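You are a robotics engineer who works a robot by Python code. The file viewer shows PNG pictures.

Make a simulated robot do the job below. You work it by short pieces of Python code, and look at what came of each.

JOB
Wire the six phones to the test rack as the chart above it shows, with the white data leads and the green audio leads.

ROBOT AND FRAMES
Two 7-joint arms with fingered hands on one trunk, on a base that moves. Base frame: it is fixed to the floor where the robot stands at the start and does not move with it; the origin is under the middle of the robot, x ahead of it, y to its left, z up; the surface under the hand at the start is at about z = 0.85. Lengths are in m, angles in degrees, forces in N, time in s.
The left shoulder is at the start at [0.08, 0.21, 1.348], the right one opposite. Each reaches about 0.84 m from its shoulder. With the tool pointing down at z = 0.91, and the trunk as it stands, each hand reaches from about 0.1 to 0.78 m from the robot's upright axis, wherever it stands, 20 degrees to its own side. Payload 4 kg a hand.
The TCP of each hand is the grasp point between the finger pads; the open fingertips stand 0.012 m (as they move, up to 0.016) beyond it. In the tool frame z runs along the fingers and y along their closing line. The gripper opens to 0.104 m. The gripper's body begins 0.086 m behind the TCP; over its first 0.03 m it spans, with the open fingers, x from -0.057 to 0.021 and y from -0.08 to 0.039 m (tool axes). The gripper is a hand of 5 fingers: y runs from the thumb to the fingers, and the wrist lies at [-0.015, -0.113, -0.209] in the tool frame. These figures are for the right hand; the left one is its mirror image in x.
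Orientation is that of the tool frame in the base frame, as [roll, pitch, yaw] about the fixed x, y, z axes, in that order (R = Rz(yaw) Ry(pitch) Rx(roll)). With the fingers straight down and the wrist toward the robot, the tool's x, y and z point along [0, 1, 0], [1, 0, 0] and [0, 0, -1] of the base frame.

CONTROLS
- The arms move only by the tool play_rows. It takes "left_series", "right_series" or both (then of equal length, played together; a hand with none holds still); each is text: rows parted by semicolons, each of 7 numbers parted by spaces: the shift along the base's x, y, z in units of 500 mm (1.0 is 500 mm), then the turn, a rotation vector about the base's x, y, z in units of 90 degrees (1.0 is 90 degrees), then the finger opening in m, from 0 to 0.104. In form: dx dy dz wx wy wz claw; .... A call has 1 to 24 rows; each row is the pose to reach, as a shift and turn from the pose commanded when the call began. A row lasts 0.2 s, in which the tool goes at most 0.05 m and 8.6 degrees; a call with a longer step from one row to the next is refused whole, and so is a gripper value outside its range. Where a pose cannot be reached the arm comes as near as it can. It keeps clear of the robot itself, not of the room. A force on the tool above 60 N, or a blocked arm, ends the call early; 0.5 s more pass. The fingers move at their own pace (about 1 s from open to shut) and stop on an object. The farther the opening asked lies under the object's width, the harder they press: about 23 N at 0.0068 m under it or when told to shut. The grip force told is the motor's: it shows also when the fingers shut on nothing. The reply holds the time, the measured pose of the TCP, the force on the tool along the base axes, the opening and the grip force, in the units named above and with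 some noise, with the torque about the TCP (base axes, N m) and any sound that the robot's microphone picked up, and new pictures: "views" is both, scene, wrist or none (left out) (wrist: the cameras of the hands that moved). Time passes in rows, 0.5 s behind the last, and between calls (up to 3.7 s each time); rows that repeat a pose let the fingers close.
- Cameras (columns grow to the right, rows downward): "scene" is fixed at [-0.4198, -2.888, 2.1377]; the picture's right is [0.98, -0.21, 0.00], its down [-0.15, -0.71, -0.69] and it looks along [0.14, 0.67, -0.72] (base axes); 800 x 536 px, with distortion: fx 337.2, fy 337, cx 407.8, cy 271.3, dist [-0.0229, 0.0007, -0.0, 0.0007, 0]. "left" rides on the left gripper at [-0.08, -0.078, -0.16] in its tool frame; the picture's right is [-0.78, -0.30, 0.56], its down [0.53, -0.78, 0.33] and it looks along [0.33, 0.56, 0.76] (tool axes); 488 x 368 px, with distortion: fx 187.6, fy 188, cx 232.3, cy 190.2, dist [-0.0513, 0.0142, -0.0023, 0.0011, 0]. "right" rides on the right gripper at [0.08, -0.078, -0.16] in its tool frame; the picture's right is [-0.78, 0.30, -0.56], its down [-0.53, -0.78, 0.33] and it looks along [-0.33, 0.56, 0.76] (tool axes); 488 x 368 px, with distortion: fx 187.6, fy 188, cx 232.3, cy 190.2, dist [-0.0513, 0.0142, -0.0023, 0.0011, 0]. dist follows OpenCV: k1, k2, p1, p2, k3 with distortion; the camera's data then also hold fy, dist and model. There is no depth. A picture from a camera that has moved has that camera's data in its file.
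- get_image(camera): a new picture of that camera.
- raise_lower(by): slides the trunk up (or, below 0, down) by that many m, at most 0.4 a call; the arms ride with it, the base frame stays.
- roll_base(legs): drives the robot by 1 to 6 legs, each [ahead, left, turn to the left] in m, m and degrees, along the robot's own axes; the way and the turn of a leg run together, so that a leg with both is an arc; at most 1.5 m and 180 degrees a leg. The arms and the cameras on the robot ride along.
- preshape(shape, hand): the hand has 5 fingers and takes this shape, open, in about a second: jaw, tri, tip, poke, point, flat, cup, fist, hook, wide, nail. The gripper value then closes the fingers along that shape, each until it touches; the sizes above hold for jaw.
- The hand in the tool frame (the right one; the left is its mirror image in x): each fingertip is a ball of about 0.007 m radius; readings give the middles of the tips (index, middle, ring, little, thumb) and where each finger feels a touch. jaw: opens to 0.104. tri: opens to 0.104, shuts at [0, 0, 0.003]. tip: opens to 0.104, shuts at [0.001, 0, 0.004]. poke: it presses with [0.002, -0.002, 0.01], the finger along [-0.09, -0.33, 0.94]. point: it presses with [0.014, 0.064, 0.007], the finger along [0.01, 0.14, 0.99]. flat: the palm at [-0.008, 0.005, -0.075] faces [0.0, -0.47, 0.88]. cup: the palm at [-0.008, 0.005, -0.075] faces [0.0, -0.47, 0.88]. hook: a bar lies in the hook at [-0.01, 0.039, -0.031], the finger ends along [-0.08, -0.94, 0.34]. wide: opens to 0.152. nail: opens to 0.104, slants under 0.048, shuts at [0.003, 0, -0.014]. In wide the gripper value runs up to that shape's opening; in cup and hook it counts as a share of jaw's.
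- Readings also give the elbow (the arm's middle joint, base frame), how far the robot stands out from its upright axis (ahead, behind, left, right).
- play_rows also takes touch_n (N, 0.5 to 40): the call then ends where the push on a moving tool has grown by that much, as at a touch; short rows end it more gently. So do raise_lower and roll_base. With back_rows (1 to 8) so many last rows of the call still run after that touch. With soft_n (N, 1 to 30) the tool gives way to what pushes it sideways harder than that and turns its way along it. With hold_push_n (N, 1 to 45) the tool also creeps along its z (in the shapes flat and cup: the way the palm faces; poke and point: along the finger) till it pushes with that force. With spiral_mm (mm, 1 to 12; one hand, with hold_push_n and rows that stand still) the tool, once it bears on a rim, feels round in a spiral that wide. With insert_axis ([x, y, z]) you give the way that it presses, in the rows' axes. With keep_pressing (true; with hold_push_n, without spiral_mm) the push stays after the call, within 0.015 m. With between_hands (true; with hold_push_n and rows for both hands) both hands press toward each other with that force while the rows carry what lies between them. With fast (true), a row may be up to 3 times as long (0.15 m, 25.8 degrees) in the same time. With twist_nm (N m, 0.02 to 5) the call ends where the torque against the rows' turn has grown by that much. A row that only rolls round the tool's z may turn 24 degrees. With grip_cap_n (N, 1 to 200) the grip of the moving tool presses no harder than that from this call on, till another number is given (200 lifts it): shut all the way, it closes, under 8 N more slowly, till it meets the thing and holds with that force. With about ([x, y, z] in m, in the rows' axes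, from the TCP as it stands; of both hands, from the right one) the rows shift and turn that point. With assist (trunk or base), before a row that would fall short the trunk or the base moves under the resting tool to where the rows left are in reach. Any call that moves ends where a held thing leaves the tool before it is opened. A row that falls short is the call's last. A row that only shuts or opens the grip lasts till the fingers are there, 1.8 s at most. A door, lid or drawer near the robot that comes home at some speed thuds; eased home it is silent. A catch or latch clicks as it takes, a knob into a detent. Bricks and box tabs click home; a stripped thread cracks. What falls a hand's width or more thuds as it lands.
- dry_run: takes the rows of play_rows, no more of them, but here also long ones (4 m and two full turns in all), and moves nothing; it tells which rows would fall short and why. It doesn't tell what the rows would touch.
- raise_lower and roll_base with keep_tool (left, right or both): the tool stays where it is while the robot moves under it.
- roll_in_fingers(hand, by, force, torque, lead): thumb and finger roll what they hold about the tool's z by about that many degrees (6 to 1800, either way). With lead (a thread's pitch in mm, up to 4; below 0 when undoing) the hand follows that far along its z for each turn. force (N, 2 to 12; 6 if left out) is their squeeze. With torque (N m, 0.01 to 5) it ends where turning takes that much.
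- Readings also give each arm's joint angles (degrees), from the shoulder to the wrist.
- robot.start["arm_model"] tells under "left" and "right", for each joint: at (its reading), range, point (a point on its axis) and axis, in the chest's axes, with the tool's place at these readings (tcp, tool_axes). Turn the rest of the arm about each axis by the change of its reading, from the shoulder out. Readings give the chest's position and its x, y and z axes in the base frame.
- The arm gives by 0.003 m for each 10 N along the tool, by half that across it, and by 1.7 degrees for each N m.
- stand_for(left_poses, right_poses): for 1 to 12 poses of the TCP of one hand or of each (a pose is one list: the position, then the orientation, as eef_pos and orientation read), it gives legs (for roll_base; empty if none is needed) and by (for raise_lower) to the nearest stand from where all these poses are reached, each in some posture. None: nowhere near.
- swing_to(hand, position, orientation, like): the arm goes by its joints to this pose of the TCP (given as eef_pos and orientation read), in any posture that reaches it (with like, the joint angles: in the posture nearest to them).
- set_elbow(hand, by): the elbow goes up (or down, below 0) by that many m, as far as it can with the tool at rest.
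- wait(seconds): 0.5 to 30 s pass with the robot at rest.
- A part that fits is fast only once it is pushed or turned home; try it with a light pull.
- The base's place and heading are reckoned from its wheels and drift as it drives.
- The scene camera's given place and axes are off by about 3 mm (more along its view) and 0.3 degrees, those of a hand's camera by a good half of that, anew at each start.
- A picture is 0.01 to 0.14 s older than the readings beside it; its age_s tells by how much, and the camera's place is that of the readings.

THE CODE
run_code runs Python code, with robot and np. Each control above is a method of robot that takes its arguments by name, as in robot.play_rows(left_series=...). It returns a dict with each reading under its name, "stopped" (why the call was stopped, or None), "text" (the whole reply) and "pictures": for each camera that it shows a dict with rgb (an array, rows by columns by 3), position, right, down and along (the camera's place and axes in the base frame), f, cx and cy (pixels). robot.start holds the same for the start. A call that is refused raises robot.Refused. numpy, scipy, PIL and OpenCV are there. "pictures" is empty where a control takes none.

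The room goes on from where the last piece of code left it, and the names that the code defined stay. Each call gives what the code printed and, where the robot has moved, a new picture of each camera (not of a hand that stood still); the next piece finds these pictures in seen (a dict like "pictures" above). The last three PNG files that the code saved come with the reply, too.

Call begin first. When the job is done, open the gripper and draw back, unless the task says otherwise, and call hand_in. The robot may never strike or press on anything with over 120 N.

Request:
begin()

```text
The code runs in /workdir/runs/start0.
clock: 0.0
left_eef_pos: [0.2758, 0.4091, 1.1563]
left_orientation: [-179.9, 0.1, 90.0]
left_contact_force: [-0.6, -0.1, -0.3]
left_torque: [-0.01, 0.0, -0.04]
left_grip_width: 0.1037
left_grasp_force: 0.0
left_shape: jaw
left_fingertips: [[-0.0064, 0.0579, 0.0026], [0.011, 0.0593, 0.0038], [0.0288, 0.0604, 0.0], [0.043, 0.0568, -0.0188], [0.0002, -0.0587, 0.0022]]
left_joint angles: [-57.0, -55.5, 116.5, 127.7, 79.0, -92.9, -7.5]
left_elbow: [-0.0688, 0.4011, 1.1706]
right_eef_pos: [0.5757, 0.0239, 1.1339]
right_orientation: [-179.8, 0.0, 89.9]
right_contact_force: [-0.7, 0.5, -0.2]
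right_torque: [0.0, 0.02, 0.01]
right_grip_width: 0.1036
right_grasp_force: 0.0
right_shape: jaw
right_fingertips: [[0.0063, 0.0587, 0.0033], [-0.0103, 0.0589, 0.0046], [-0.0275, 0.0584, -0.0001], [-0.0441, 0.0575, -0.0193], [0.0, -0.0593, 0.0022]]
right_joint angles: [-36.6, 50.5, 10.8, 78.9, -24.3, -93.6, 17.8]
right_elbow: [0.2539, -0.0731, 1.1435]
trunk travel left (down, up): [-0.723, 0.117]
robot x, y, heading: [0.0002, -0.0005, -0.2]
stands out: [0.652, 0.27, 0.472, 0.298]
chest position: [0.0026, 0.001, 1.3484]
chest axes: [[1.0, 0.0, -0.0017], [0.0, 1.0, -0.0015], [0.0017, 0.0015, 1.0]]
at 0 s; pictures: scene, right, left
```

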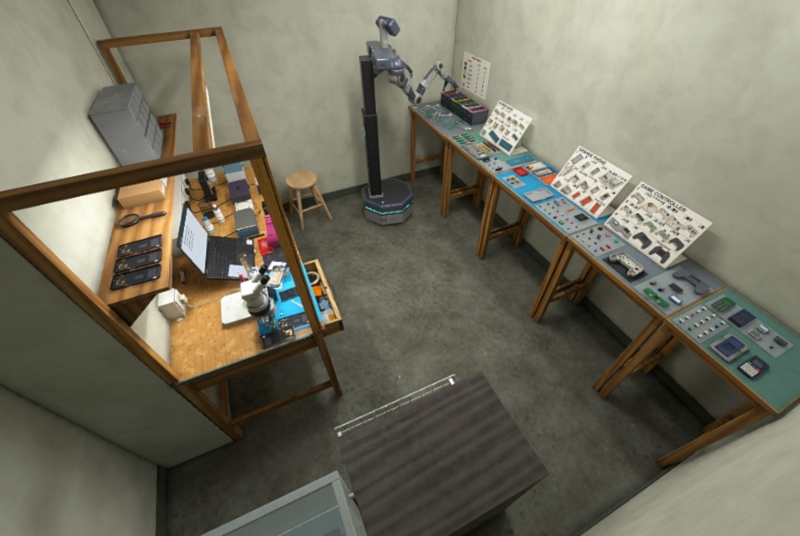

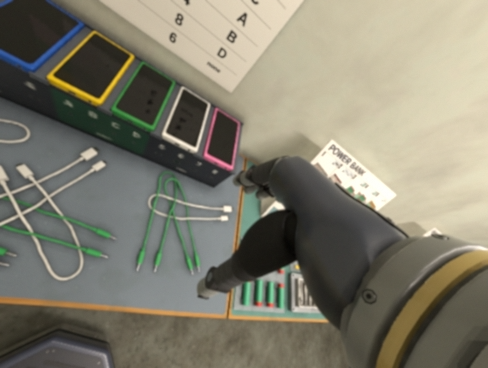

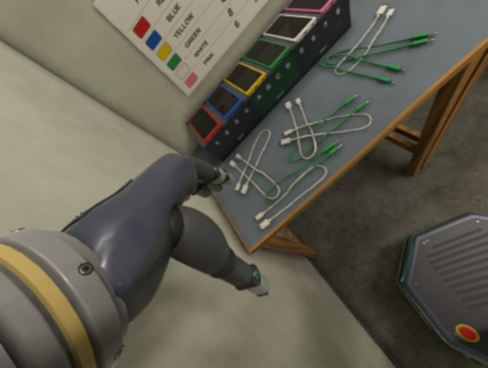

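```python
import cv2, json
from PIL import Image
print(robot.start.keys())
for k,p in robot.start['pictures'].items():
    print(k, {a:(b if a!='rgb' else b.shape) for a,b in p.items()})
print(robot.start['arm_model'])
def sv(name,img,s=1,box=None):
    if box is not None:
        img=img[box[1]:box[3],box[0]:box[2]]
    img=cv2.resize(img,None,fx=s,fy=s,interpolation=cv2.INTER_CUBIC)
    Image.fromarray(img).save(name)
P=robot.start['pictures']
sv('a.png',P['scene']['rgb'],6,(380,30,540,180))
sv('b.png',P['right']['rgb'],3)
sv('c.png',P['left']['rgb'],3)
```

```text
dict_keys(['stopped', 'text', 'clock', 'left_eef_pos', 'left_orientation', 'left_contact_force', 'left_torque', 'left_grip_width', 'left_grasp_force', 'left_shape', 'left_fingertips', 'left_joint angles', 'left_elbow', 'right_eef_pos', 'right_orientation', 'right_contact_force', 'right_torque', 'right_grip_width', 'right_grasp_force', 'right_shape', 'right_fingertips', 'right_joint angles', 'right_elbow', 'trunk travel left (down, up)', 'robot x, y, heading', 'stands out', 'chest position', 'chest axes', 'pictures', 'arm_model'])
scene {'position': array([-0.4198, -2.888 ,  2.1377]), 'right': array([ 0.9779, -0.2092,  0.    ]), 'down': array([-0.1516, -0.7087, -0.6891]), 'along': array([ 0.1442,  0.6738, -0.7247]), 'f': 337.2, 'cx': 407.8, 'cy': 271.3, 'fy': 337.0, 'dist': array([-0.0229,  0.0007, -0.    ,  0.0007,  0.    ]), 'model': 'radial', 'age_s': 0.096, 'rgb': (536, 800, 3)}
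right {'position': array([0.4994, 0.1042, 1.2932]), 'right': array([ 0.2959, -0.7756,  0.5576]), 'down': array([-0.7775, -0.5347, -0.3312]), 'along': array([ 0.555 , -0.3355, -0.7612]), 'f': 187.6, 'cx': 232.3, 'cy': 190.2, 'fy': 188.0, 'dist': array([-0.0513,  0.0142, -0.0023,  0.0011,  0.    ]), 'model': 'radial', 'age_s': 0.093, 'rgb': (368, 488, 3)}
left {'position': array([0.1981, 0.3316, 1.3154]), 'right': array([-0.2972, -0.7769, -0.5552]), 'down': array([-0.7767,  0.5349, -0.3327]), 'along': array([ 0.5554,  0.3323, -0.7623]), 'f': 187.6, 'cx': 232.3, 'cy': 190.2, 'fy': 188.0, 'dist': array([-0.0513,  0.0142, -0.0023,  0.0011,  0.    ]), 'model': 'radial', 'age_s': 0.1, 'rgb': (368, 488, 3)}
{'left': {'at': [-56.97, -55.52, 116.48, 127.73, 79.02, -92.91, -7.5], 'range': [[-107.0, 107.0], [-66.0, 124.0], [-147.0, 147.0], [2.0, 147.0], [-164.0, 164.0], [-115.0, 115.0], [-172.0, 172.0]], 'point': [[0.0776, 0.2078, 0.0705], [0.0777, 0.2079, 0.0005], [0.0374, 0.2702, -0.0504], [-0.069, 0.4015, -0.1766], [0.0034, 0.3945, -0.1109], [0.1581, 0.4209, 0.0194], [0.2004, 0.421, -0.0364]], 'axis': [[-0.0017, -0.0015, 1.0], [-0.8383, -0.5451, -0.0022], [0.4484, -0.6919, 0.5658], [0.6513, -0.1806, -0.737], [-0.7586, -0.1295, -0.6386], [0.1045, -0.9915, 0.0769], [-0.6038, -0.0019, 0.7972]], 'slides': [False, False, False, False, False, False, False], 'tcp': [0.2721, 0.4063, -0.1896], 'tool_axes': [[-0.0005, 1.0, 0.002], [1.0, 0.0005, 0.0024], [0.0024, 0.002, -1.0]]}, 'right': {'at': [-36.56, 50.53, 10.79, 78.89, -24.28, -93.55, 17.85], 'range': [[-107.0, 107.0], [-66.0, 124.0], [-147.0, 147.0], [2.0, 147.0], [-164.0, 164.0], [-115.0, 115.0], [-172.0, 172.0]], 'point': [[0.0776, -0.2122, 0.0699], [0.0777, -0.2121, -0.0001], [0.1336, -0.1706, -0.0571], [0.2518, -0.0782, -0.2055],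 [0.3111, -0.0571, -0.1303], [0.458, 0.0051, -0.0031], [0.5003, 0.0052, -0.0589]], 'axis': [[0.0017, 0.0015, -1.0], [0.5956, -0.8033, -0.0002], [0.6212, 0.4608, -0.6339], [0.4898, -0.8597, -0.145], [0.72, 0.3051, 0.6233], [0.2443, -0.9521, 0.1838], [0.6037, 0.001, -0.7972]], 'slides': [False, False, False, False, False, False, False], 'tcp': [0.572, 0.0204, -0.212], 'tool_axes': [[0.0, 1.0, 0.0013], [1.0, -0.0001, 0.0024], [0.0024, 0.0013, -1.0]]}}
at 0 s; pictures: a.png, b.png, c.png
```

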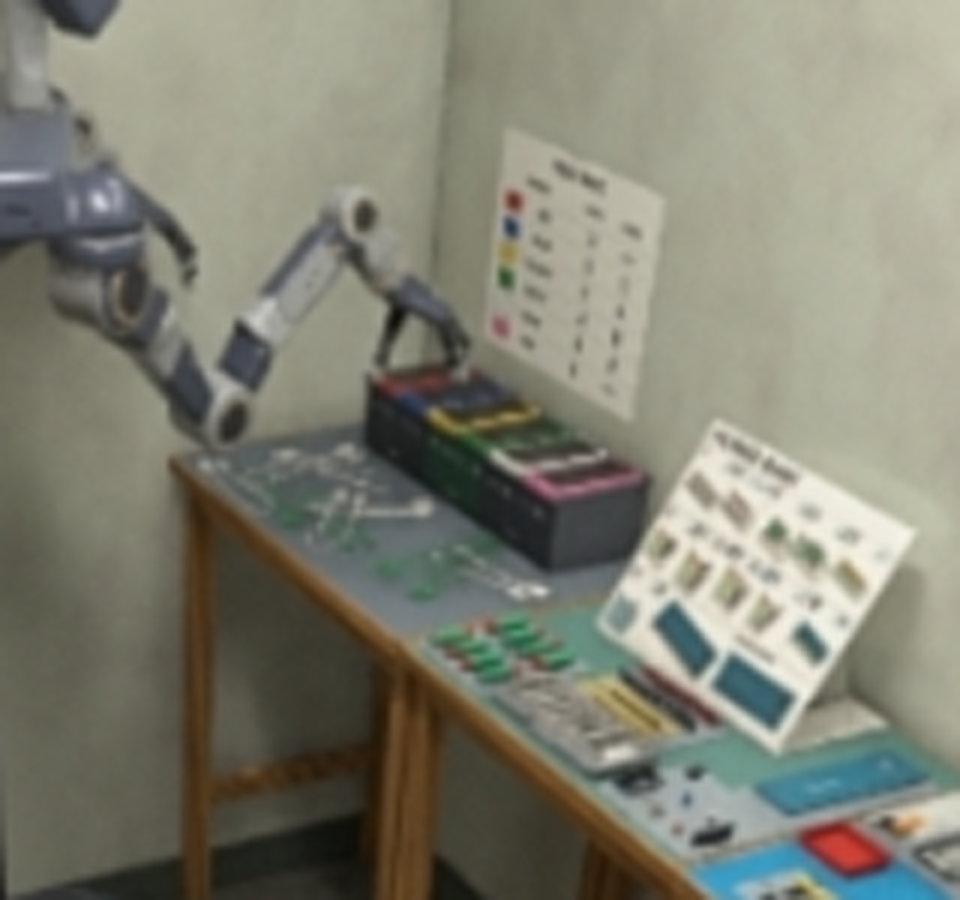

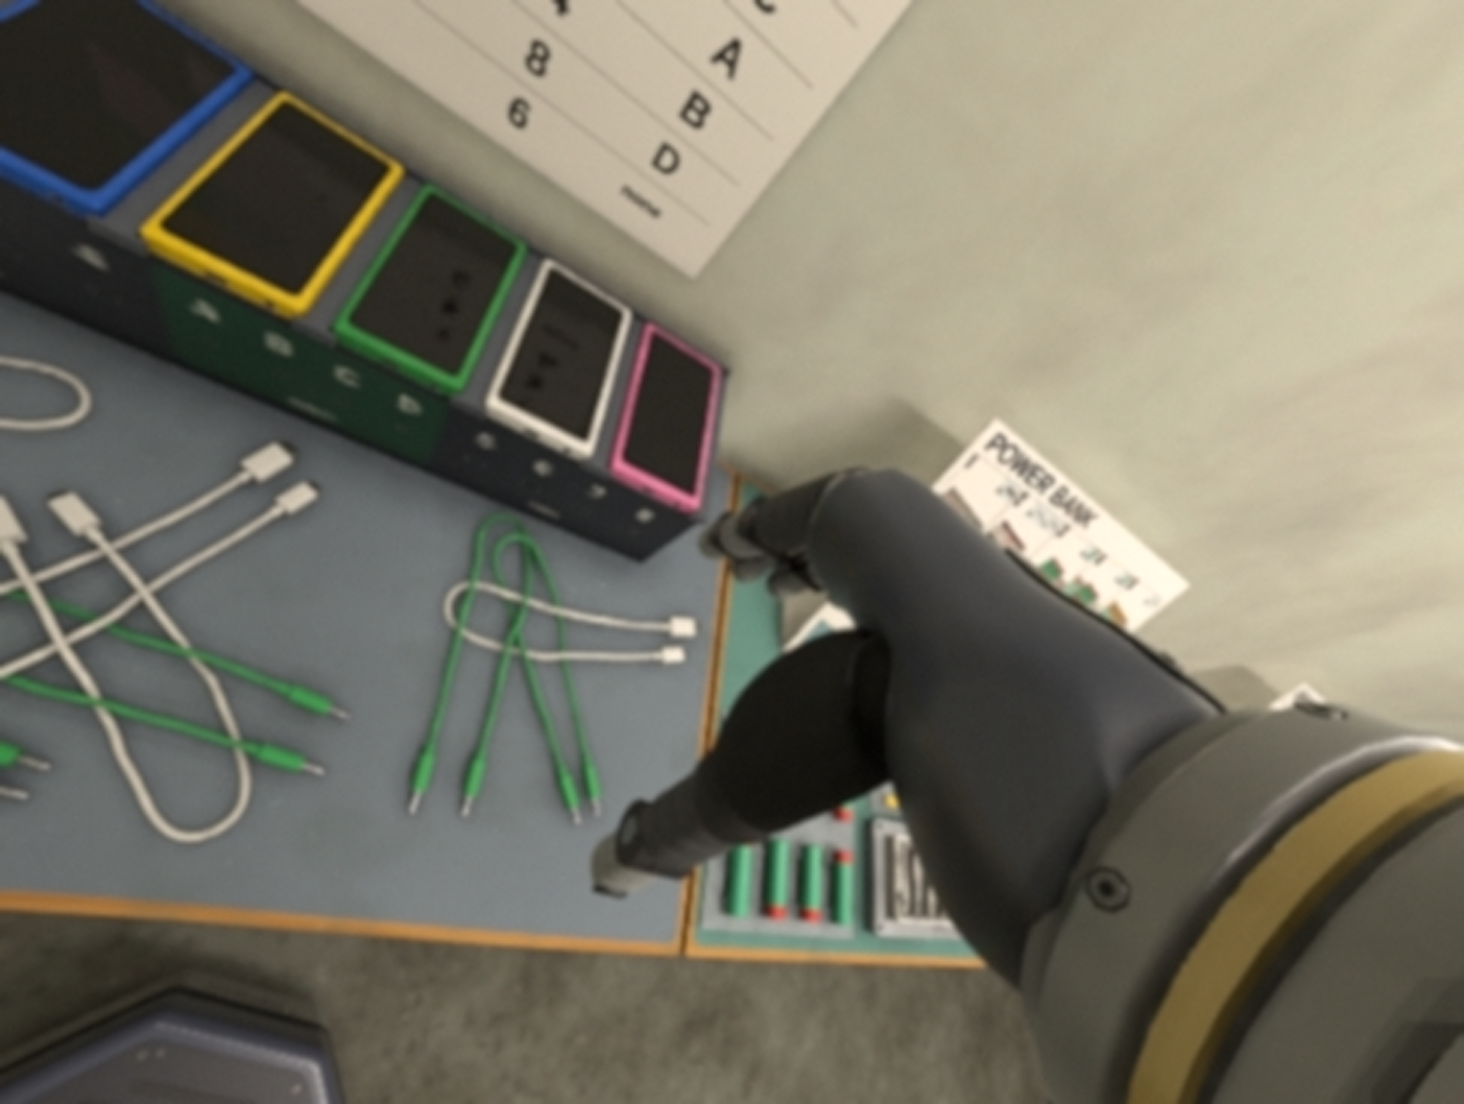

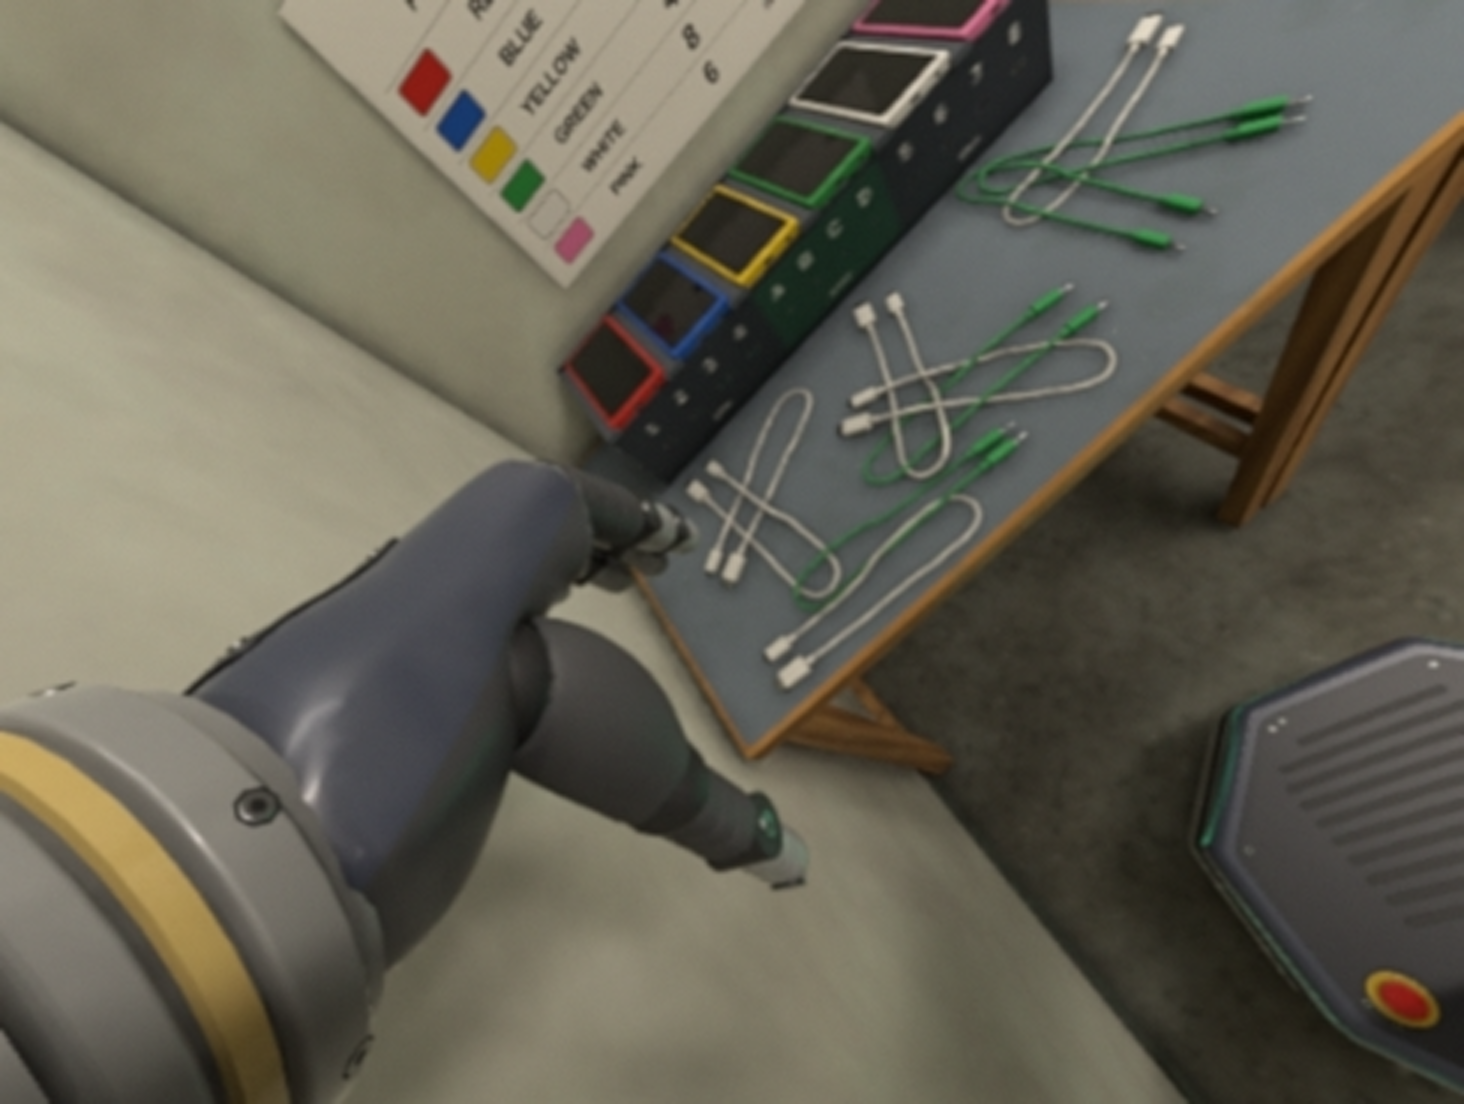

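```python
import time
from scipy.spatial.transform import Rotation as Rot
from PIL import ImageDraw
np.set_printoptions(precision=4,suppress=True,linewidth=160)
def Kmat(p): return np.array([[p['f'],0,p['cx']],[0,p['fy'],p['cy']],[0,0,1.]])
def Rc(p):
    M=np.array([p['right'],p['down'],p['along']],float)
    u,s,vt=np.linalg.svd(M); return u@vt
def proj(p,X):
    X=np.asarray(X,float); sh=X.shape[:-1]
    c=(X.reshape(-1,3)-p['position'])@Rc(p).T
    z=np.where(c[:,2]>1e-4,c[:,2],np.nan)
    x=c[:,0]/z;y=c[:,1]/z
    k1,k2,p1,p2,k3=p['dist']; r2=x*x+y*y
    d=1+k1*r2+k2*r2*r2+k3*r2**3
    xd=x*d+2*p1*x*y+p2*(r2+2*x*x); yd=y*d+p1*(r2+2*y*y)+2*p2*x*y
    return np.stack([p['f']*xd+p['cx'],p['fy']*yd+p['cy']],-1).reshape(sh+(2,))
def ray(p,uv):
    uv=np.asarray(uv,float).reshape(-1,1,2)
    n=cv2.undistortPointsIter(uv,Kmat(p),np.array(p['dist'],float),None,None,(3,50,1e-9)).reshape(-1,2)
    d=np.c_[n,np.ones(len(n))]@Rc(p)
    d/=np.linalg.norm(d,axis=1)[:,None]
    return d[0] if len(d)==1 else d
def onplane(p,uv,ax,val):
    d=ray(p,uv); t=(val-p['position'][ax])/d[...,ax]
    return p['position']+(d*np.asarray(t)[...,None])
def tri(obs):
    A=np.zeros((3,3));b=np.zeros(3)
    for p,uv in obs:
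        d=ray(p,uv);M=np.eye(3)-np.outer(d,d);A+=M;b+=M@p['position']
    X=np.linalg.solve(A,b)
    return X,[np.round(proj(p,X)-uv,1) for p,uv in obs]
def ortho(p,o,eu,ev,w,h,res):
    # o: top-left corner; eu: image right; ev: image down
    u=(np.arange(int(round(w/res)))+.0)*res; v=(np.arange(int(round(h/res)))+.0)*res
    X=np.asarray(o)+u[None,:,None]*np.asarray(eu,float)+v[:,None,None]*np.asarray(ev,float)
    m=np.nan_to_num(proj(p,X),nan=-100).astype(np.float32)
    return cv2.remap(p['rgb'],m[...,0],m[...,1],cv2.INTER_CUBIC)
def gam(img,g):
    return (255*(img/255.)**g).astype(np.uint8) if g!=1 else img
def top(p,z,x0,x1,y0,y1,res=0.0006,step=0.05,g=1,grid=True):
    img=gam(ortho(p,[x1,y1,z],[0,-1,0],[-1,0,0],y1-y0,x1-x0,res),g).copy()
    return ticks(img,(y1,-1),(x1,-1),res,step,grid)
def front(p,x,y0,y1,z0,z1,res=0.0004,step=0.02,g=1,grid=False):
    img=gam(ortho(p,[x,y1,z1],[0,-1,0],[0,0,-1],y1-y0,z1-z0,res),g).copy()
    return ticks(img,(y1,-1),(z1,-1),res,step,grid)
def ticks(img,U,V,res,step,grid):
    H,W=img.shape[:2]; ov=img.copy()
    for (a,s),n,isu in ((U,W,True),(V,H,False)):
        lo,hi=sorted([a,a+s*n*res])
        for k in range(int(np.ceil(lo/step-1e-6)),int(np.floor(hi/step+1e-6))+1):
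            q=int(round((k*step-a)*s/res))
            if isu:
                if grid: cv2.line(ov,(q,0),(q,H),(255,255,0),1)
                cv2.line(img,(q,0),(q,8),(255,255,0),1); cv2.line(ov,(q,0),(q,8),(255,255,0),1)
                for im in (img,ov): cv2.putText(im,'%d'%round(k*step*1000),(q+2,20),0,0.42,(255,255,0),1,cv2.LINE_AA)
            else:
                if grid: cv2.line(ov,(0,q),(W,q),(255,255,0),1)
                cv2.line(img,(0,q),(8,q),(255,255,0),1); cv2.line(ov,(0,q),(8,q),(255,255,0),1)
                for im in (img,ov): cv2.putText(im,'%d'%round(k*step*1000),(10,q+4),0,0.42,(255,255,0),1,cv2.LINE_AA)
    return cv2.addWeighted(img,0.75,ov,0.25,0)
def S(name,img): Image.fromarray(img).save(name)
S('a.png',top(P['right'],0.853,0.25,0.9,-0.4,0.55,0.0008))
S('b.png',top(P['left'],0.853,0.25,0.9,-0.4,0.55,0.0008))
print(tri([(P['right'],(641/3,560/3)),(P['left'],(1052/3,80/3))]))
print(tri([(P['right'],(693/3,277/3)),(P['scene'],(380+632/6,30+420/6))]))
print(tri([(P['right'],(698/3,512/3)),(P['left'],(965/3,40/3))]))
```

```text
(array([ 0.7884, -0.0312,  0.8571]), [array([0.3, 0.8]), array([-0.9,  0.2])])
(array([0.9288, 0.0819, 1.0237]), [array([-1.1,  1.8]), array([ 0.3, -0.5])])
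(array([ 0.8596, -0.0241,  0.9002]), [array([-4.9, -8.6]), array([10. , -4.8])])
at 0 s; pictures: a.png, b.png
```

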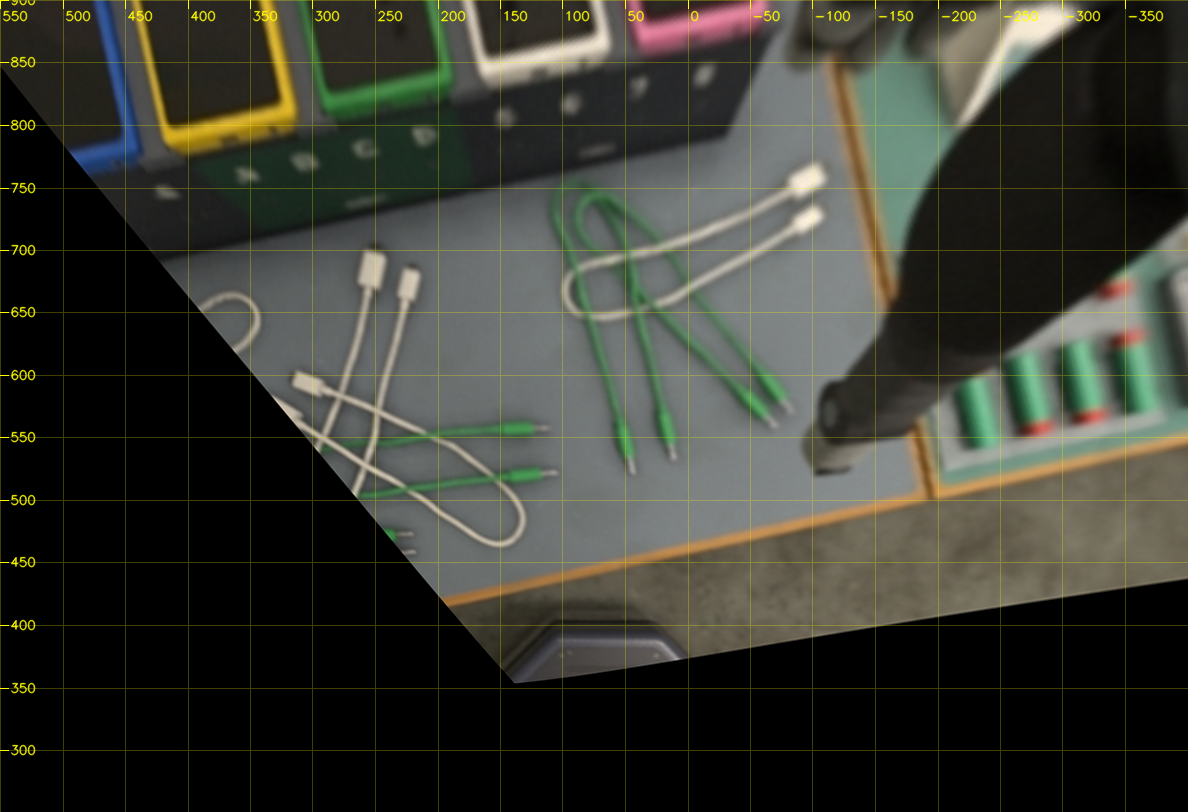

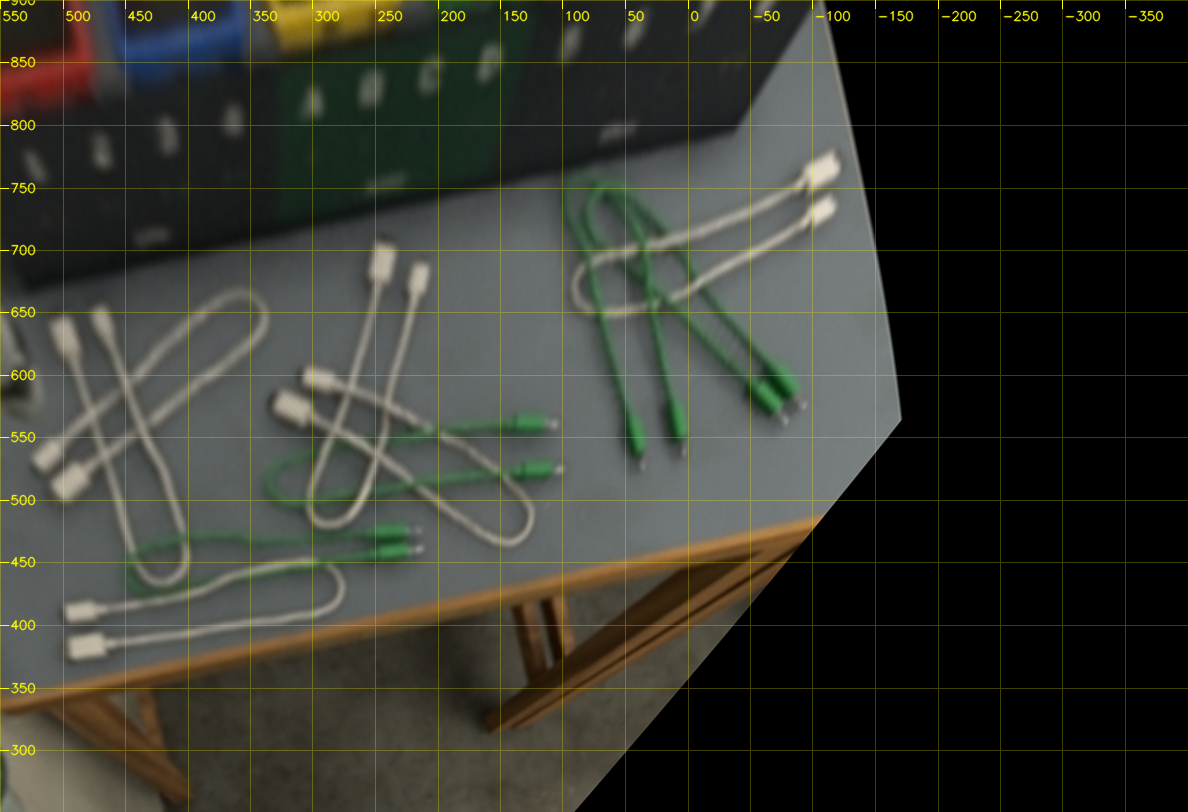

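```python
th=np.radians(12.4)
def Rz(a): return Rot.from_euler('z',a).as_matrix()
RW=Rz(th)
def toW(X): return np.asarray(X)@RW
sc=P['scene']
print('table corner',toW(onplane(P['left'],(752/3,755/3),2,0.85)), toW(onplane(sc,(380+172/6,30+460/6),2,0.85)))
print('table edge',toW(onplane(P['left'],(635/3,570/3),2,0.85)))
print('right corner',toW(onplane(P['right'],(688/3,950/3),2,0.85)),toW(onplane(P['right'],(735/3,475/3),2,0.85)))
# room corner line
for uv in [(380+437/6,30+260/6),(380+447/6,30+10/6)]:
    d=toW(ray(sc,uv)); o=toW(sc['position']); print('corner',o+d*(0.93-o[0])/d[0])
for uv in [(10/3,125/3),(500/3,430/3)]:
    d=toW(ray(P['left'],uv)); o=toW(P['left']['position']); print('corner L',o+d*(0.93-o[0])/d[0])
print('wall/floor',toW(onplane(P['left'],(1185/3,1100/3),2,0.08)),toW(onplane(sc,(330,198),2,0.0)))
print('stool',toW(onplane(sc,(331,218),2,0.0)))
print(toW(robot.start['left_eef_pos']),toW(robot.start['left_elbow']))
sv('a.png',sc['rgb'],4,(270,0,540,240))
```

```text
table corner [0.4438 0.4641 0.85  ] [0.4208 0.4374 0.85  ]
table edge [0.7061 0.468  0.85  ]
right corner [ 0.4499 -0.3064  0.85  ] [ 0.9262 -0.2992  0.85  ]
corner [0.93   0.4897 1.0781]
corner [0.93   0.5237 1.4244]
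corner L [0.93   0.485  1.3998]
corner L [0.93   0.4785 0.9726]
wall/floor [-0.0757  0.4795  0.08  ] [-0.5078  0.4954  0.    ]
stool [-0.5949  0.1392  0.    ]
[0.3572 0.3403 1.1563] [0.0189 0.4065 1.1706]
at 0 s; pictures: a.png
```

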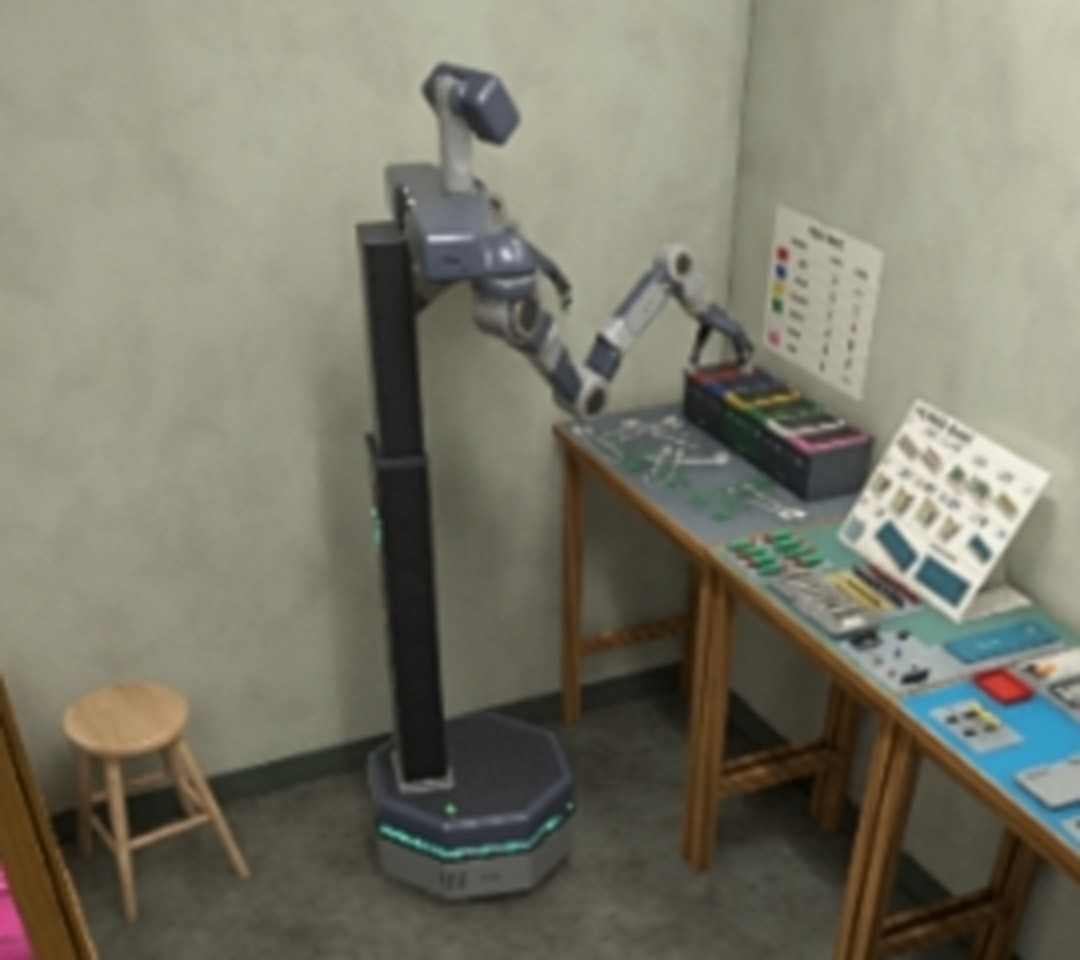

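```python
AM=robot.start['arm_model']
ST={'r':robot.start}
LOG=[]
def upd(r):
    ST['r']=r; LOG.append({k:v for k,v in r.items() if k!='pictures'}); return r
def eul(o): return Rot.from_euler('xyz',o,degrees=True).as_matrix()
def pose(h,r=None):
    r=r or ST['r']
    return RW.T@np.array(r[h+'_eef_pos']), RW.T@eul(r[h+'_orientation'])
def chest(r=None):
    r=r or ST['r']
    A=np.array(r['chest axes']).T; u,s,vt=np.linalg.svd(A)
    return RW.T@np.array(r['chest position']), RW.T@(u@vt)
def fk(h,q,ch=None):
    m=AM[h]; R=np.eye(3); t=np.zeros(3); pts=[];axs=[]
    for i in range(7):
        a=np.array(m['axis'][i]);a=a/np.linalg.norm(a);p=np.array(m['point'][i])
        pts.append(R@p+t);axs.append(R@a)
        Ri=Rot.from_rotvec(a*np.radians(q[i]-m['at'][i])).as_matrix()
        t=R@(p-Ri@p)+t; R=R@Ri
    tcp=R@np.array(m['tcp'])+t; T=R@np.array(m['tool_axes']).T
    c,C=ch if ch is not None else chest()
    return C@tcp+c, C@T, np.array(pts)@C.T+c, np.array(axs)@C.T
def cW(p):
    q=dict(p)
    for k in ('position','right','down','along'): q[k]=toW(p[k])
    return q
def pic(h):
    r=robot.get_image(camera=h); ST['img']=r
    return cW(r['pictures'][h])
def info(h,r=None):
    r=r or ST['r']; p,R=pose(h,r)
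    print(h,'p',p,'x',R[:,0].round(2),'z',R[:,2].round(2),'F',toW(r[h+'_contact_force']).round(1),'T',toW(r[h+'_torque']).round(2),'w',r[h+'_grip_width'],'g',r[h+'_grasp_force'],'\n   q',r[h+'_joint angles'],'elb',toW(r[h+'_elbow']).round(3),'stop',r['stopped'])
for h in ('left','right'):
    print(fk(h,robot.start[h+'_joint angles'])[0],pose(h)[0]); print(fk(h,robot.start[h+'_joint angles'])[2])
r=robot.get_image(camera='right'); print(r.keys(), r['text'])
ims=[]
for s in ['tri','tip','nail']:
    r=upd(robot.preshape(shape=s,hand='right')); print(s,r['right_fingertips'],r['right_grip_width'])
    ims.append(pic('right')['rgb'])
    for w in (0.05,0.03,0.012,0.0):
        r=upd(robot.play_rows(right_series=f'0 0 0 0 0 0 {w}',views='none')); print('  ',w,r['right_fingertips'],r['right_grip_width'],r['right_eef_pos'])
        if w==0.012: ims.append(pic('right')['rgb'])
print(r['text'])
sv('a.png',np.vstack([np.hstack([i[120:330,150:400] for i in ims[0::2]]),np.hstack([i[120:330,150:400] for i in ims[1::2]])]),2)
```

```text
[0.3556 0.3387 1.1578] [0.3572 0.3403 1.1563]
[[0.1233 0.1868 1.4185]
 [0.1233 0.1868 1.3485]
 [0.0972 0.2562 1.2975]
 [0.0214 0.4072 1.1712]
 [0.0907 0.3849 1.2368]
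 [0.2477 0.3777 1.3669]
 [0.2889 0.3686 1.311 ]]
[ 0.565  -0.1026  1.1351] [ 0.5674 -0.1003  1.1339]
[[ 0.0331 -0.2234  1.4185]
 [ 0.0331 -0.2234  1.3485]
 [ 0.0964 -0.1949  1.2913]
 [ 0.2313 -0.1302  1.1425]
 [ 0.2939 -0.1222  1.2175]
 [ 0.451  -0.0927  1.3443]
 [ 0.4922 -0.1018  1.2884]]
dict_keys(['stopped', 'text', 'taken', 'pictures']) taken
tri [[0.0085, 0.0576, 0.003], [-0.0088, 0.059, 0.0042], [-0.0244, -0.0084, -0.0499], [-0.0361, -0.0099, -0.0552], [0.0, -0.0593, 0.0022]] 0.1024
   0.05 [[0.0074, 0.0312, 0.0037], [-0.0082, 0.0324, 0.004], [-0.0248, -0.0069, -0.0561], [-0.0363, -0.0087, -0.0619], [-0.0001, -0.033, 0.0033]] 0.0495 [0.5759, 0.0231, 1.1344]
   0.03 [[0.0087, 0.0221, 0.0038], [-0.0092, 0.0221, 0.0043], [-0.0248, -0.0069, -0.0561], [-0.0356, -0.0086, -0.0621], [0.0006, -0.0219, 0.0033]] 0.0268 [0.5759, 0.0233, 1.1344]
   0.012 [[0.0083, 0.0104, 0.0031], [-0.0093, 0.01, 0.0016], [-0.0248, -0.0068, -0.0564], [-0.0369, -0.0075, -0.0629], [0.0004, -0.0037, -0.0003]] 0.0124 [0.5759, 0.0233, 1.1344]
   0.0 [[0.009, 0.0035, 0.0043], [-0.0095, 0.002, 0.003], [-0.0252, -0.0075, -0.0581], [-0.0358, -0.0084, -0.0636], [-0.0003, -0.0022, 0.0022]] 0.0003 [0.5759, 0.0233, 1.1344]
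tip [[0.0021, 0.0558, 0.0037], [-0.0091, -0.0052, -0.0461], [-0.0236, -0.0085, -0.0569], [-0.0366, -0.008, -0.0638], [-0.0014, -0.0554, 0.0027]] 0.0975
   0.05 [[0.0003, 0.0325, 0.0039], [-0.0088, -0.0038, -0.0471], [-0.0251, -0.0076, -0.0548], [-0.037, -0.0078, -0.0615], [0.0004, -0.0321, 0.0035]] 0.0472 [0.5759, 0.0233, 1.1344]
   0.03 [[0.0, 0.0213, 0.0041], [-0.0088, -0.0038, -0.0471], [-0.0251, -0.0076, -0.0548], [-0.0358, -0.0078, -0.0616], [-0.0002, -0.0231, 0.0031]] 0.027 [0.5759, 0.0233, 1.1344]
   0.012 [[0.0015, 0.0052, 0.0026], [-0.0094, -0.0035, -0.05], [-0.0244, -0.0072, -0.0583], [-0.0355, -0.008, -0.0637], [0.0007, -0.0045, -0.0001]] 0.011 [0.5759, 0.0233, 1.1344]
   0.0 [[0.002, 0.0048, 0.004], [-0.0094, -0.0035, -0.05], [-0.0252, -0.0068, -0.0589], [-0.0363, -0.0081, -0.0643], [-0.0009, -0.0037, 0.0014]] 0.0 [0.5759, 0.0233, 1.1344]
nail [[-0.0003, 0.0535, 0.0042], [-0.0082, -0.0042, -0.0482], [-0.0242, -0.0071, -0.0571], [-0.0357, -0.0083, -0.0638], [0.0012, -0.0537, 0.0044]] 0.0961
   0.05 [[0.0007, 0.0315, -0.0135], [-0.0089, -0.0042, -0.0467], [-0.0248, -0.0068, -0.055], [-0.0371, -0.0083, -0.0617], [0.0009, -0.0323, -0.0145]] 0.0499 [0.5759, 0.0233, 1.1344]
   0.03 [[0.0023, 0.0223, -0.0139], [-0.0089, -0.0042, -0.0467], [-0.0248, -0.0068, -0.055], [-0.0358, -0.0083, -0.0621], [0.0018, -0.0224, -0.0147]] 0.0288 [0.5759, 0.0233, 1.1344]
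   0.012 [[0.0033, 0.0115, -0.0146], [-0.0089, -0.0042, -0.0467], [-0.0248, -0.0068, -0.055], [-0.0358, -0.0083, -0.0621], [0.003, -0.0133, -0.0159]] 0.0115 [0.5759, 0.0233, 1.1344]
   0.0 [[0.0039, 0.0047, -0.0132], [-0.0089, -0.0042, -0.0467], [-0.0248, -0.0068, -0.055], [-0.037, -0.0079, -0.061], [0.0025, -0.0082, -0.0148]] 0.0 [0.5759, 0.0233, 1.1344]
clock: 20.1
left_eef_pos: [0.2758, 0.4095, 1.1565]
left_orientation: [-179.9, 0.1, 90.0]
left_contact_force: [0.7, -0.1, 0.4]
left_mean force: [-0.1, -0.09, 0.07]
left_torque: [0.0, -0.01, 0.01]
left_grip_width: 0.1037
left_grasp_force: 0.0
left_shape: jaw
left_fingertips: [[-0.0064, 0.0579, 0.0026], [0.011, 0.0593, 0.0038], [0.0288, 0.0604, 0.0], [0.043, 0.0568, -0.0188], [0.0002, -0.0587, 0.0022]]
left_joint angles: [-57.1, -55.6, 116.5, 127.6, 79.1, -92.9, -7.5]
left_elbow: [-0.0671, 0.4041, 1.1705]
right_eef_pos: [0.5759, 0.0233, 1.1344]
right_orientation: [-179.8, 0.1, 89.9]
right_contact_force: [0.3, -0.2, -0.6]
right_mean force: [-0.12, 0.15, -0.02]
right_torque: [0.01, -0.01, 0.02]
right_grip_width: 0.0
right_grasp_force: 16.9
right_shape: nail
right_fingertips: [[0.0039, 0.0047, -0.0132], [-0.0089, -0.0042, -0.0467], [-0.0248, -0.0068, -0.055], [-0.037, -0.0079, -0.061], [0.0025, -0.0082, -0.0148]]
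right_joint angles: [-36.6, 50.4, 10.8, 79.3, -24.3, -93.9, 17.7]
right_elbow: [0.254, -0.0759, 1.1424]
right joints allow a turn about the tool's z of: [90.0, -130.0]
trunk travel left (down, up): [-0.723, 0.117]
robot x, y, heading: [0.0002, -0.0005, -0.2]
stands out: [0.624, 0.27, 0.473, 0.298]
chest position: [0.0025, 0.001, 1.3484]
chest axes: [[1.0, 0.0, -0.0017], [0.0, 1.0, -0.0015], [0.0017, 0.0015, 1.0]]
at 20 s; pictures: scene, right, a.png
```

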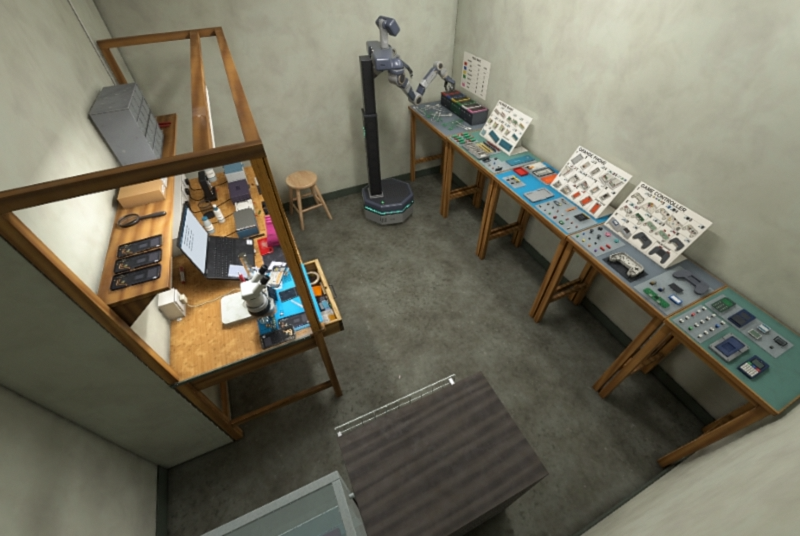

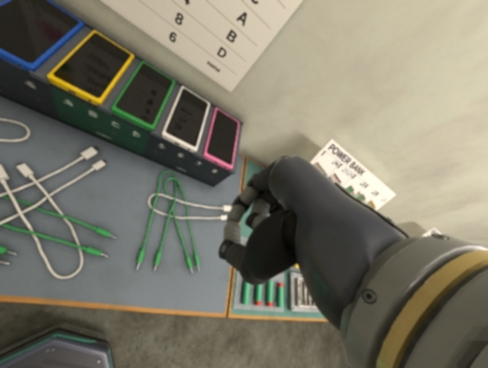

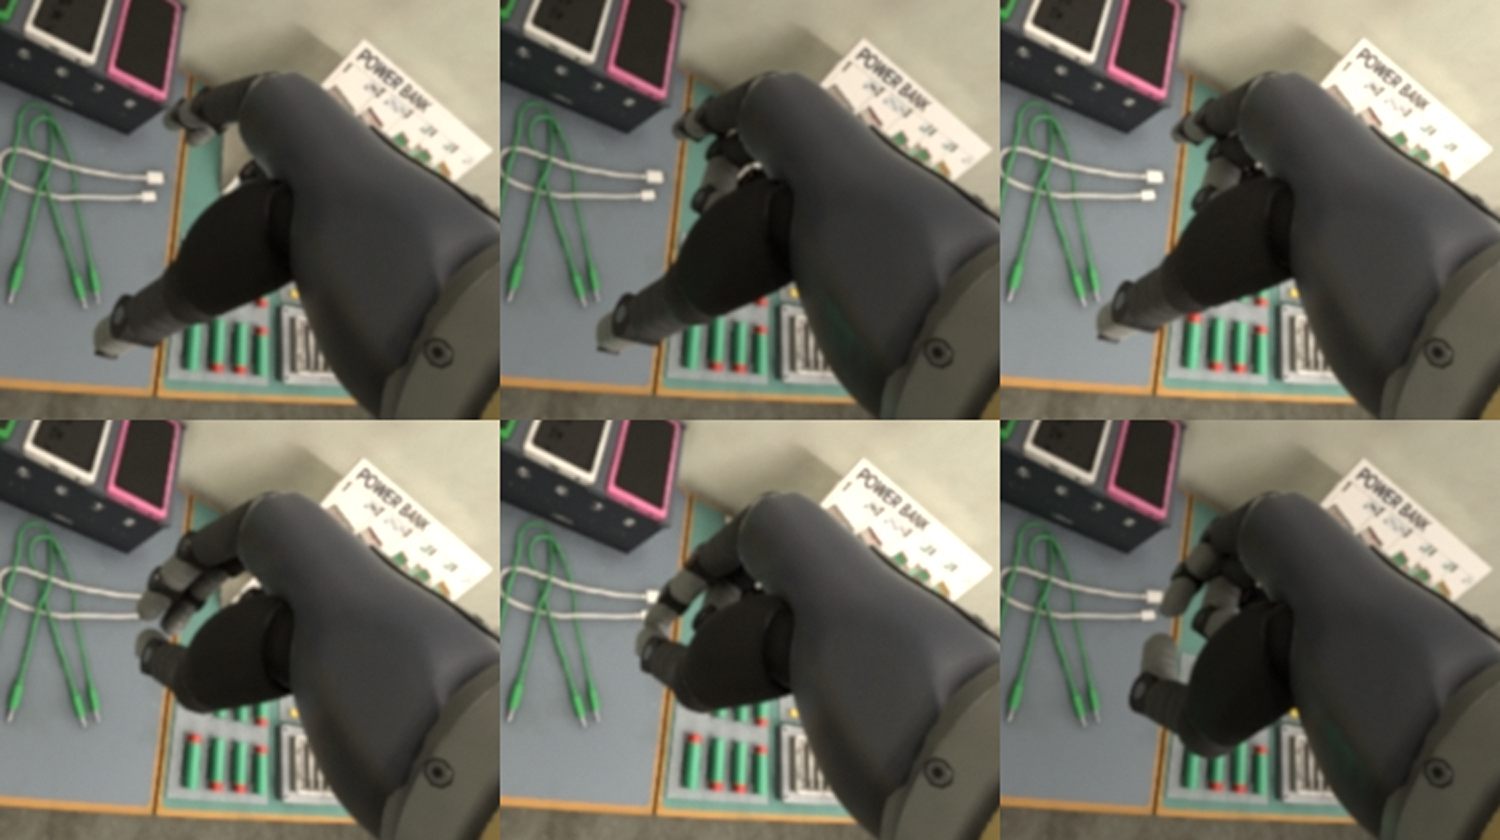

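```python
GW={'left':0.104,'right':0.03}
def rows_for(h,wps,dl=0.04,da=7.0,hold=0,w=None,p0R0=None):
    p0,R0=p0R0 if p0R0 is not None else pose(h)
    w=GW[h] if w is None else w
    out=[];pa,Ra=p0,R0
    for pb,Rb in wps:
        pb=pa if pb is None else np.asarray(pb,float); Rb=Ra if Rb is None else Rb
        rv=Rot.from_matrix(Rb@Ra.T).as_rotvec()
        n=max(1,int(np.ceil(np.linalg.norm(pb-pa)/dl-1e-6)),int(np.ceil(np.degrees(np.linalg.norm(rv))/da-1e-6)))
        for i in range(1,n+1):
            out.append((pa+(pb-pa)*i/n,Rot.from_rotvec(rv*i/n).as_matrix()@Ra,w))
        pa,Ra=pb,Rb
    out+= [out[-1]]*hold
    return out,(p0,R0)
def txt(rows,p0,R0):
    return '; '.join(' '.join('%.5f'%x for x in list(RW@(p-p0)/0.5)+list(RW@Rot.from_matrix(R@R0.T).as_rotvec()/(np.pi/2))+[w]) for p,R,w in rows)
def path(h,wps,dl=0.04,da=7.0,hold=0,w=None,chunk=24,**kw):
    if w is not None: GW[h]=w
    rows,(p0,R0)=rows_for(h,wps,dl,da,hold)
    for i in range(0,len(rows),chunk):
        c=rows[i:i+chunk]
        r=upd(robot.play_rows(**{h+'_series':txt(c,p0,R0)},views='none',**kw))
        if r['stopped']: print('STOPPED',r['stopped']); break
        p0,R0=c[-1][:2]
        if h=='left' and toW(r['left_elbow'])[1]>0.405: print('ELBOW near wall',toW(r['left_elbow'])); break
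    return r
def mv(h,p=None,R=None,**kw): return path(h,[(p,R)],**kw)
def rel(h,d,**kw): return mv(h,pose(h)[0]+np.asarray(d,float),**kw)
def grip(h,w,n=1,**kw):
    GW[h]=w
    return upd(robot.play_rows(**{h+'_series':'; '.join([f'0 0 0 0 0 0 {w}']*n)},views='none',**kw))
def dry(h,wps):
    rows,(p0,R0)=rows_for(h,wps,0.15,25)
    return robot.dry_run(**{h+'_series':txt(rows,p0,R0)})['text']
grip('right',0.03)
r=upd(robot.set_elbow(hand='left',by=-0.03)); info('left')
rel('left',[0,-0.04,0]); info('left')
```

```text
left p [0.3578 0.3406 1.1564] x [ 0.21  0.98 -0.  ] z [-0. -0. -1.] F [-0.9  0.1  0.2] T [0.01 0.02 0.  ] w 0.1037 g 0.2 
   q [-62.3, -48.0, 123.9, 127.6, 74.5, -101.1, -9.7] elb [0.052 0.394 1.14 ] stop None
left p [0.3557 0.299  1.1568] x [ 0.21  0.98 -0.  ] z [-0. -0. -1.] F [0.4 0.7 0.7] T [-0.01  0.01  0.  ] w 0.1035 g 0.1 
   q [-63.2, -49.7, 119.5, 134.5, 73.6, -99.2, -0.3] elb [0.05  0.4   1.146] stop None
at 23 s; pictures: scene, right, left
```

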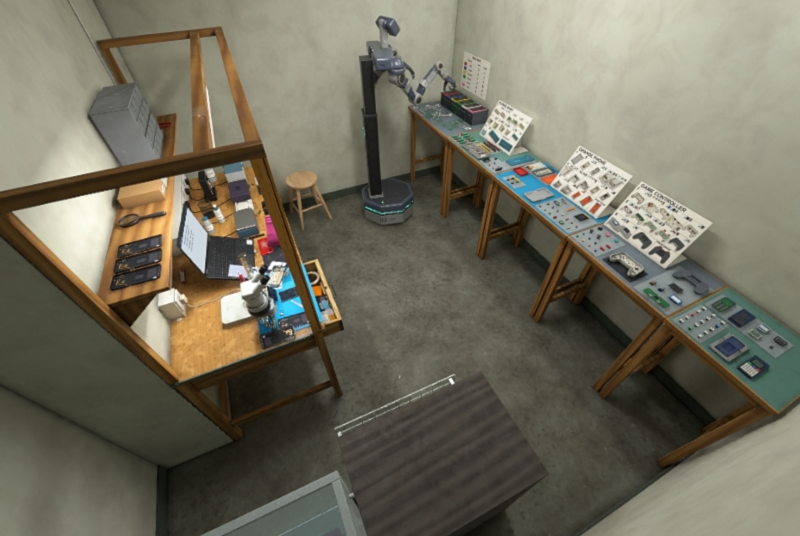

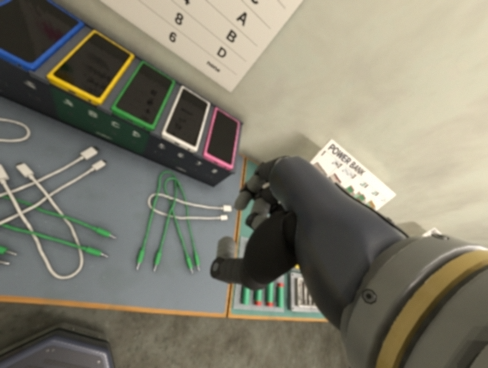

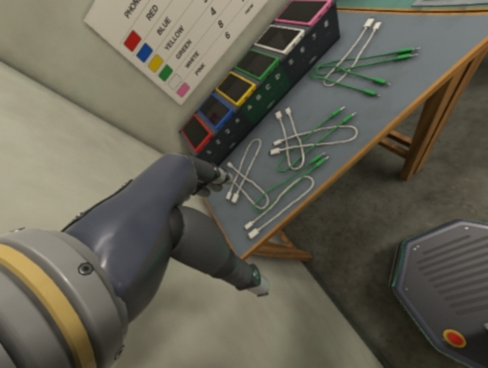

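```python
mv('left',[0.45,0.28,1.15],chunk=1); info('left')
mv('left',[0.55,0.26,1.15],chunk=1); info('left')
# camera model in tool frame
CAM={}
for h in ('left','right'):
    p=cW(robot.start['pictures'][h]); t,R=pose(h,robot.start)
    CAM[h]=(R.T@(p['position']-t),Rc(p)@R)
    print(h,CAM[h])
def ax(a,deg): return Rot.from_rotvec(np.array(a,float)/np.linalg.norm(a)*np.radians(deg)).as_matrix()
RD=np.array([[0,1,0],[1,0,0],[0,0,-1.]]).T   # fingers down, wrist toward robot (W)
def camof(h,t,R): return t+R@CAM[h][0], CAM[h][1]@R.T
Rv=ax([0,0,1],20)@ax([0,1,0],-45)@RD
print(camof('right',np.array([0.72,-0.02,1.12]),Rv))
print(dry('right',[([0.70,-0.02,1.12],Rv)]))
```

```text
ELBOW near wall [0.0777 0.4147 1.1571]
left p [0.387  0.2924 1.1552] x [ 0.21  0.98 -0.  ] z [-0. -0. -1.] F [-0.4  0.5 -0.9] T [-0.   -0.02 -0.01] w 0.1035 g 0.1 
   q [-70.8, -52.1, 117.7, 131.2, 69.2, -96.0, 4.0] elb [0.078 0.415 1.157] stop None
STOPPED stopped in row 1 (left hand): the arm was blocked; the commanded pose is now the measured one
left p [0.4067 0.2905 1.1538] x [ 0.21  0.98 -0.  ] z [-0. -0. -1.] F [ 1.  -1.1  0. ] T [ 0.02 -0.01  0.02] w 0.1035 g 0.0 
   q [-74.7, -53.4, 117.1, 128.7, 67.3, -94.4, 5.6] elb [0.092 0.42  1.161] stop stopped in row 1 (left hand): the arm was blocked; the commanded pose is now the measured one
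left (array([-0.0778, -0.078 , -0.1588]), array([[-0.7759, -0.2962,  0.557 ],
       [ 0.5355, -0.7761,  0.3331],
       [ 0.3336,  0.5567,  0.7608]]))
right (array([ 0.0802, -0.077 , -0.159 ]), array([[-0.7751,  0.2953, -0.5586],
       [-0.536 , -0.7754,  0.3339],
       [-0.3345,  0.5582,  0.7593]]))
(array([ 0.5357, -0.0018,  1.178 ]), array([[ 0.0901, -0.792 ,  0.6038],
       [-0.11  , -0.6105, -0.7844],
       [ 0.9898,  0.0043, -0.1421]]))
every row is in reach
right fingertips at the last pose, as now bent (base frame): [[0.692, 0.136, 1.144], [0.662, 0.104, 1.15], [0.664, 0.086, 1.153], [0.665, 0.074, 1.158], [0.665, 0.119, 1.113]]
at 25 s; pictures: scene, left
```

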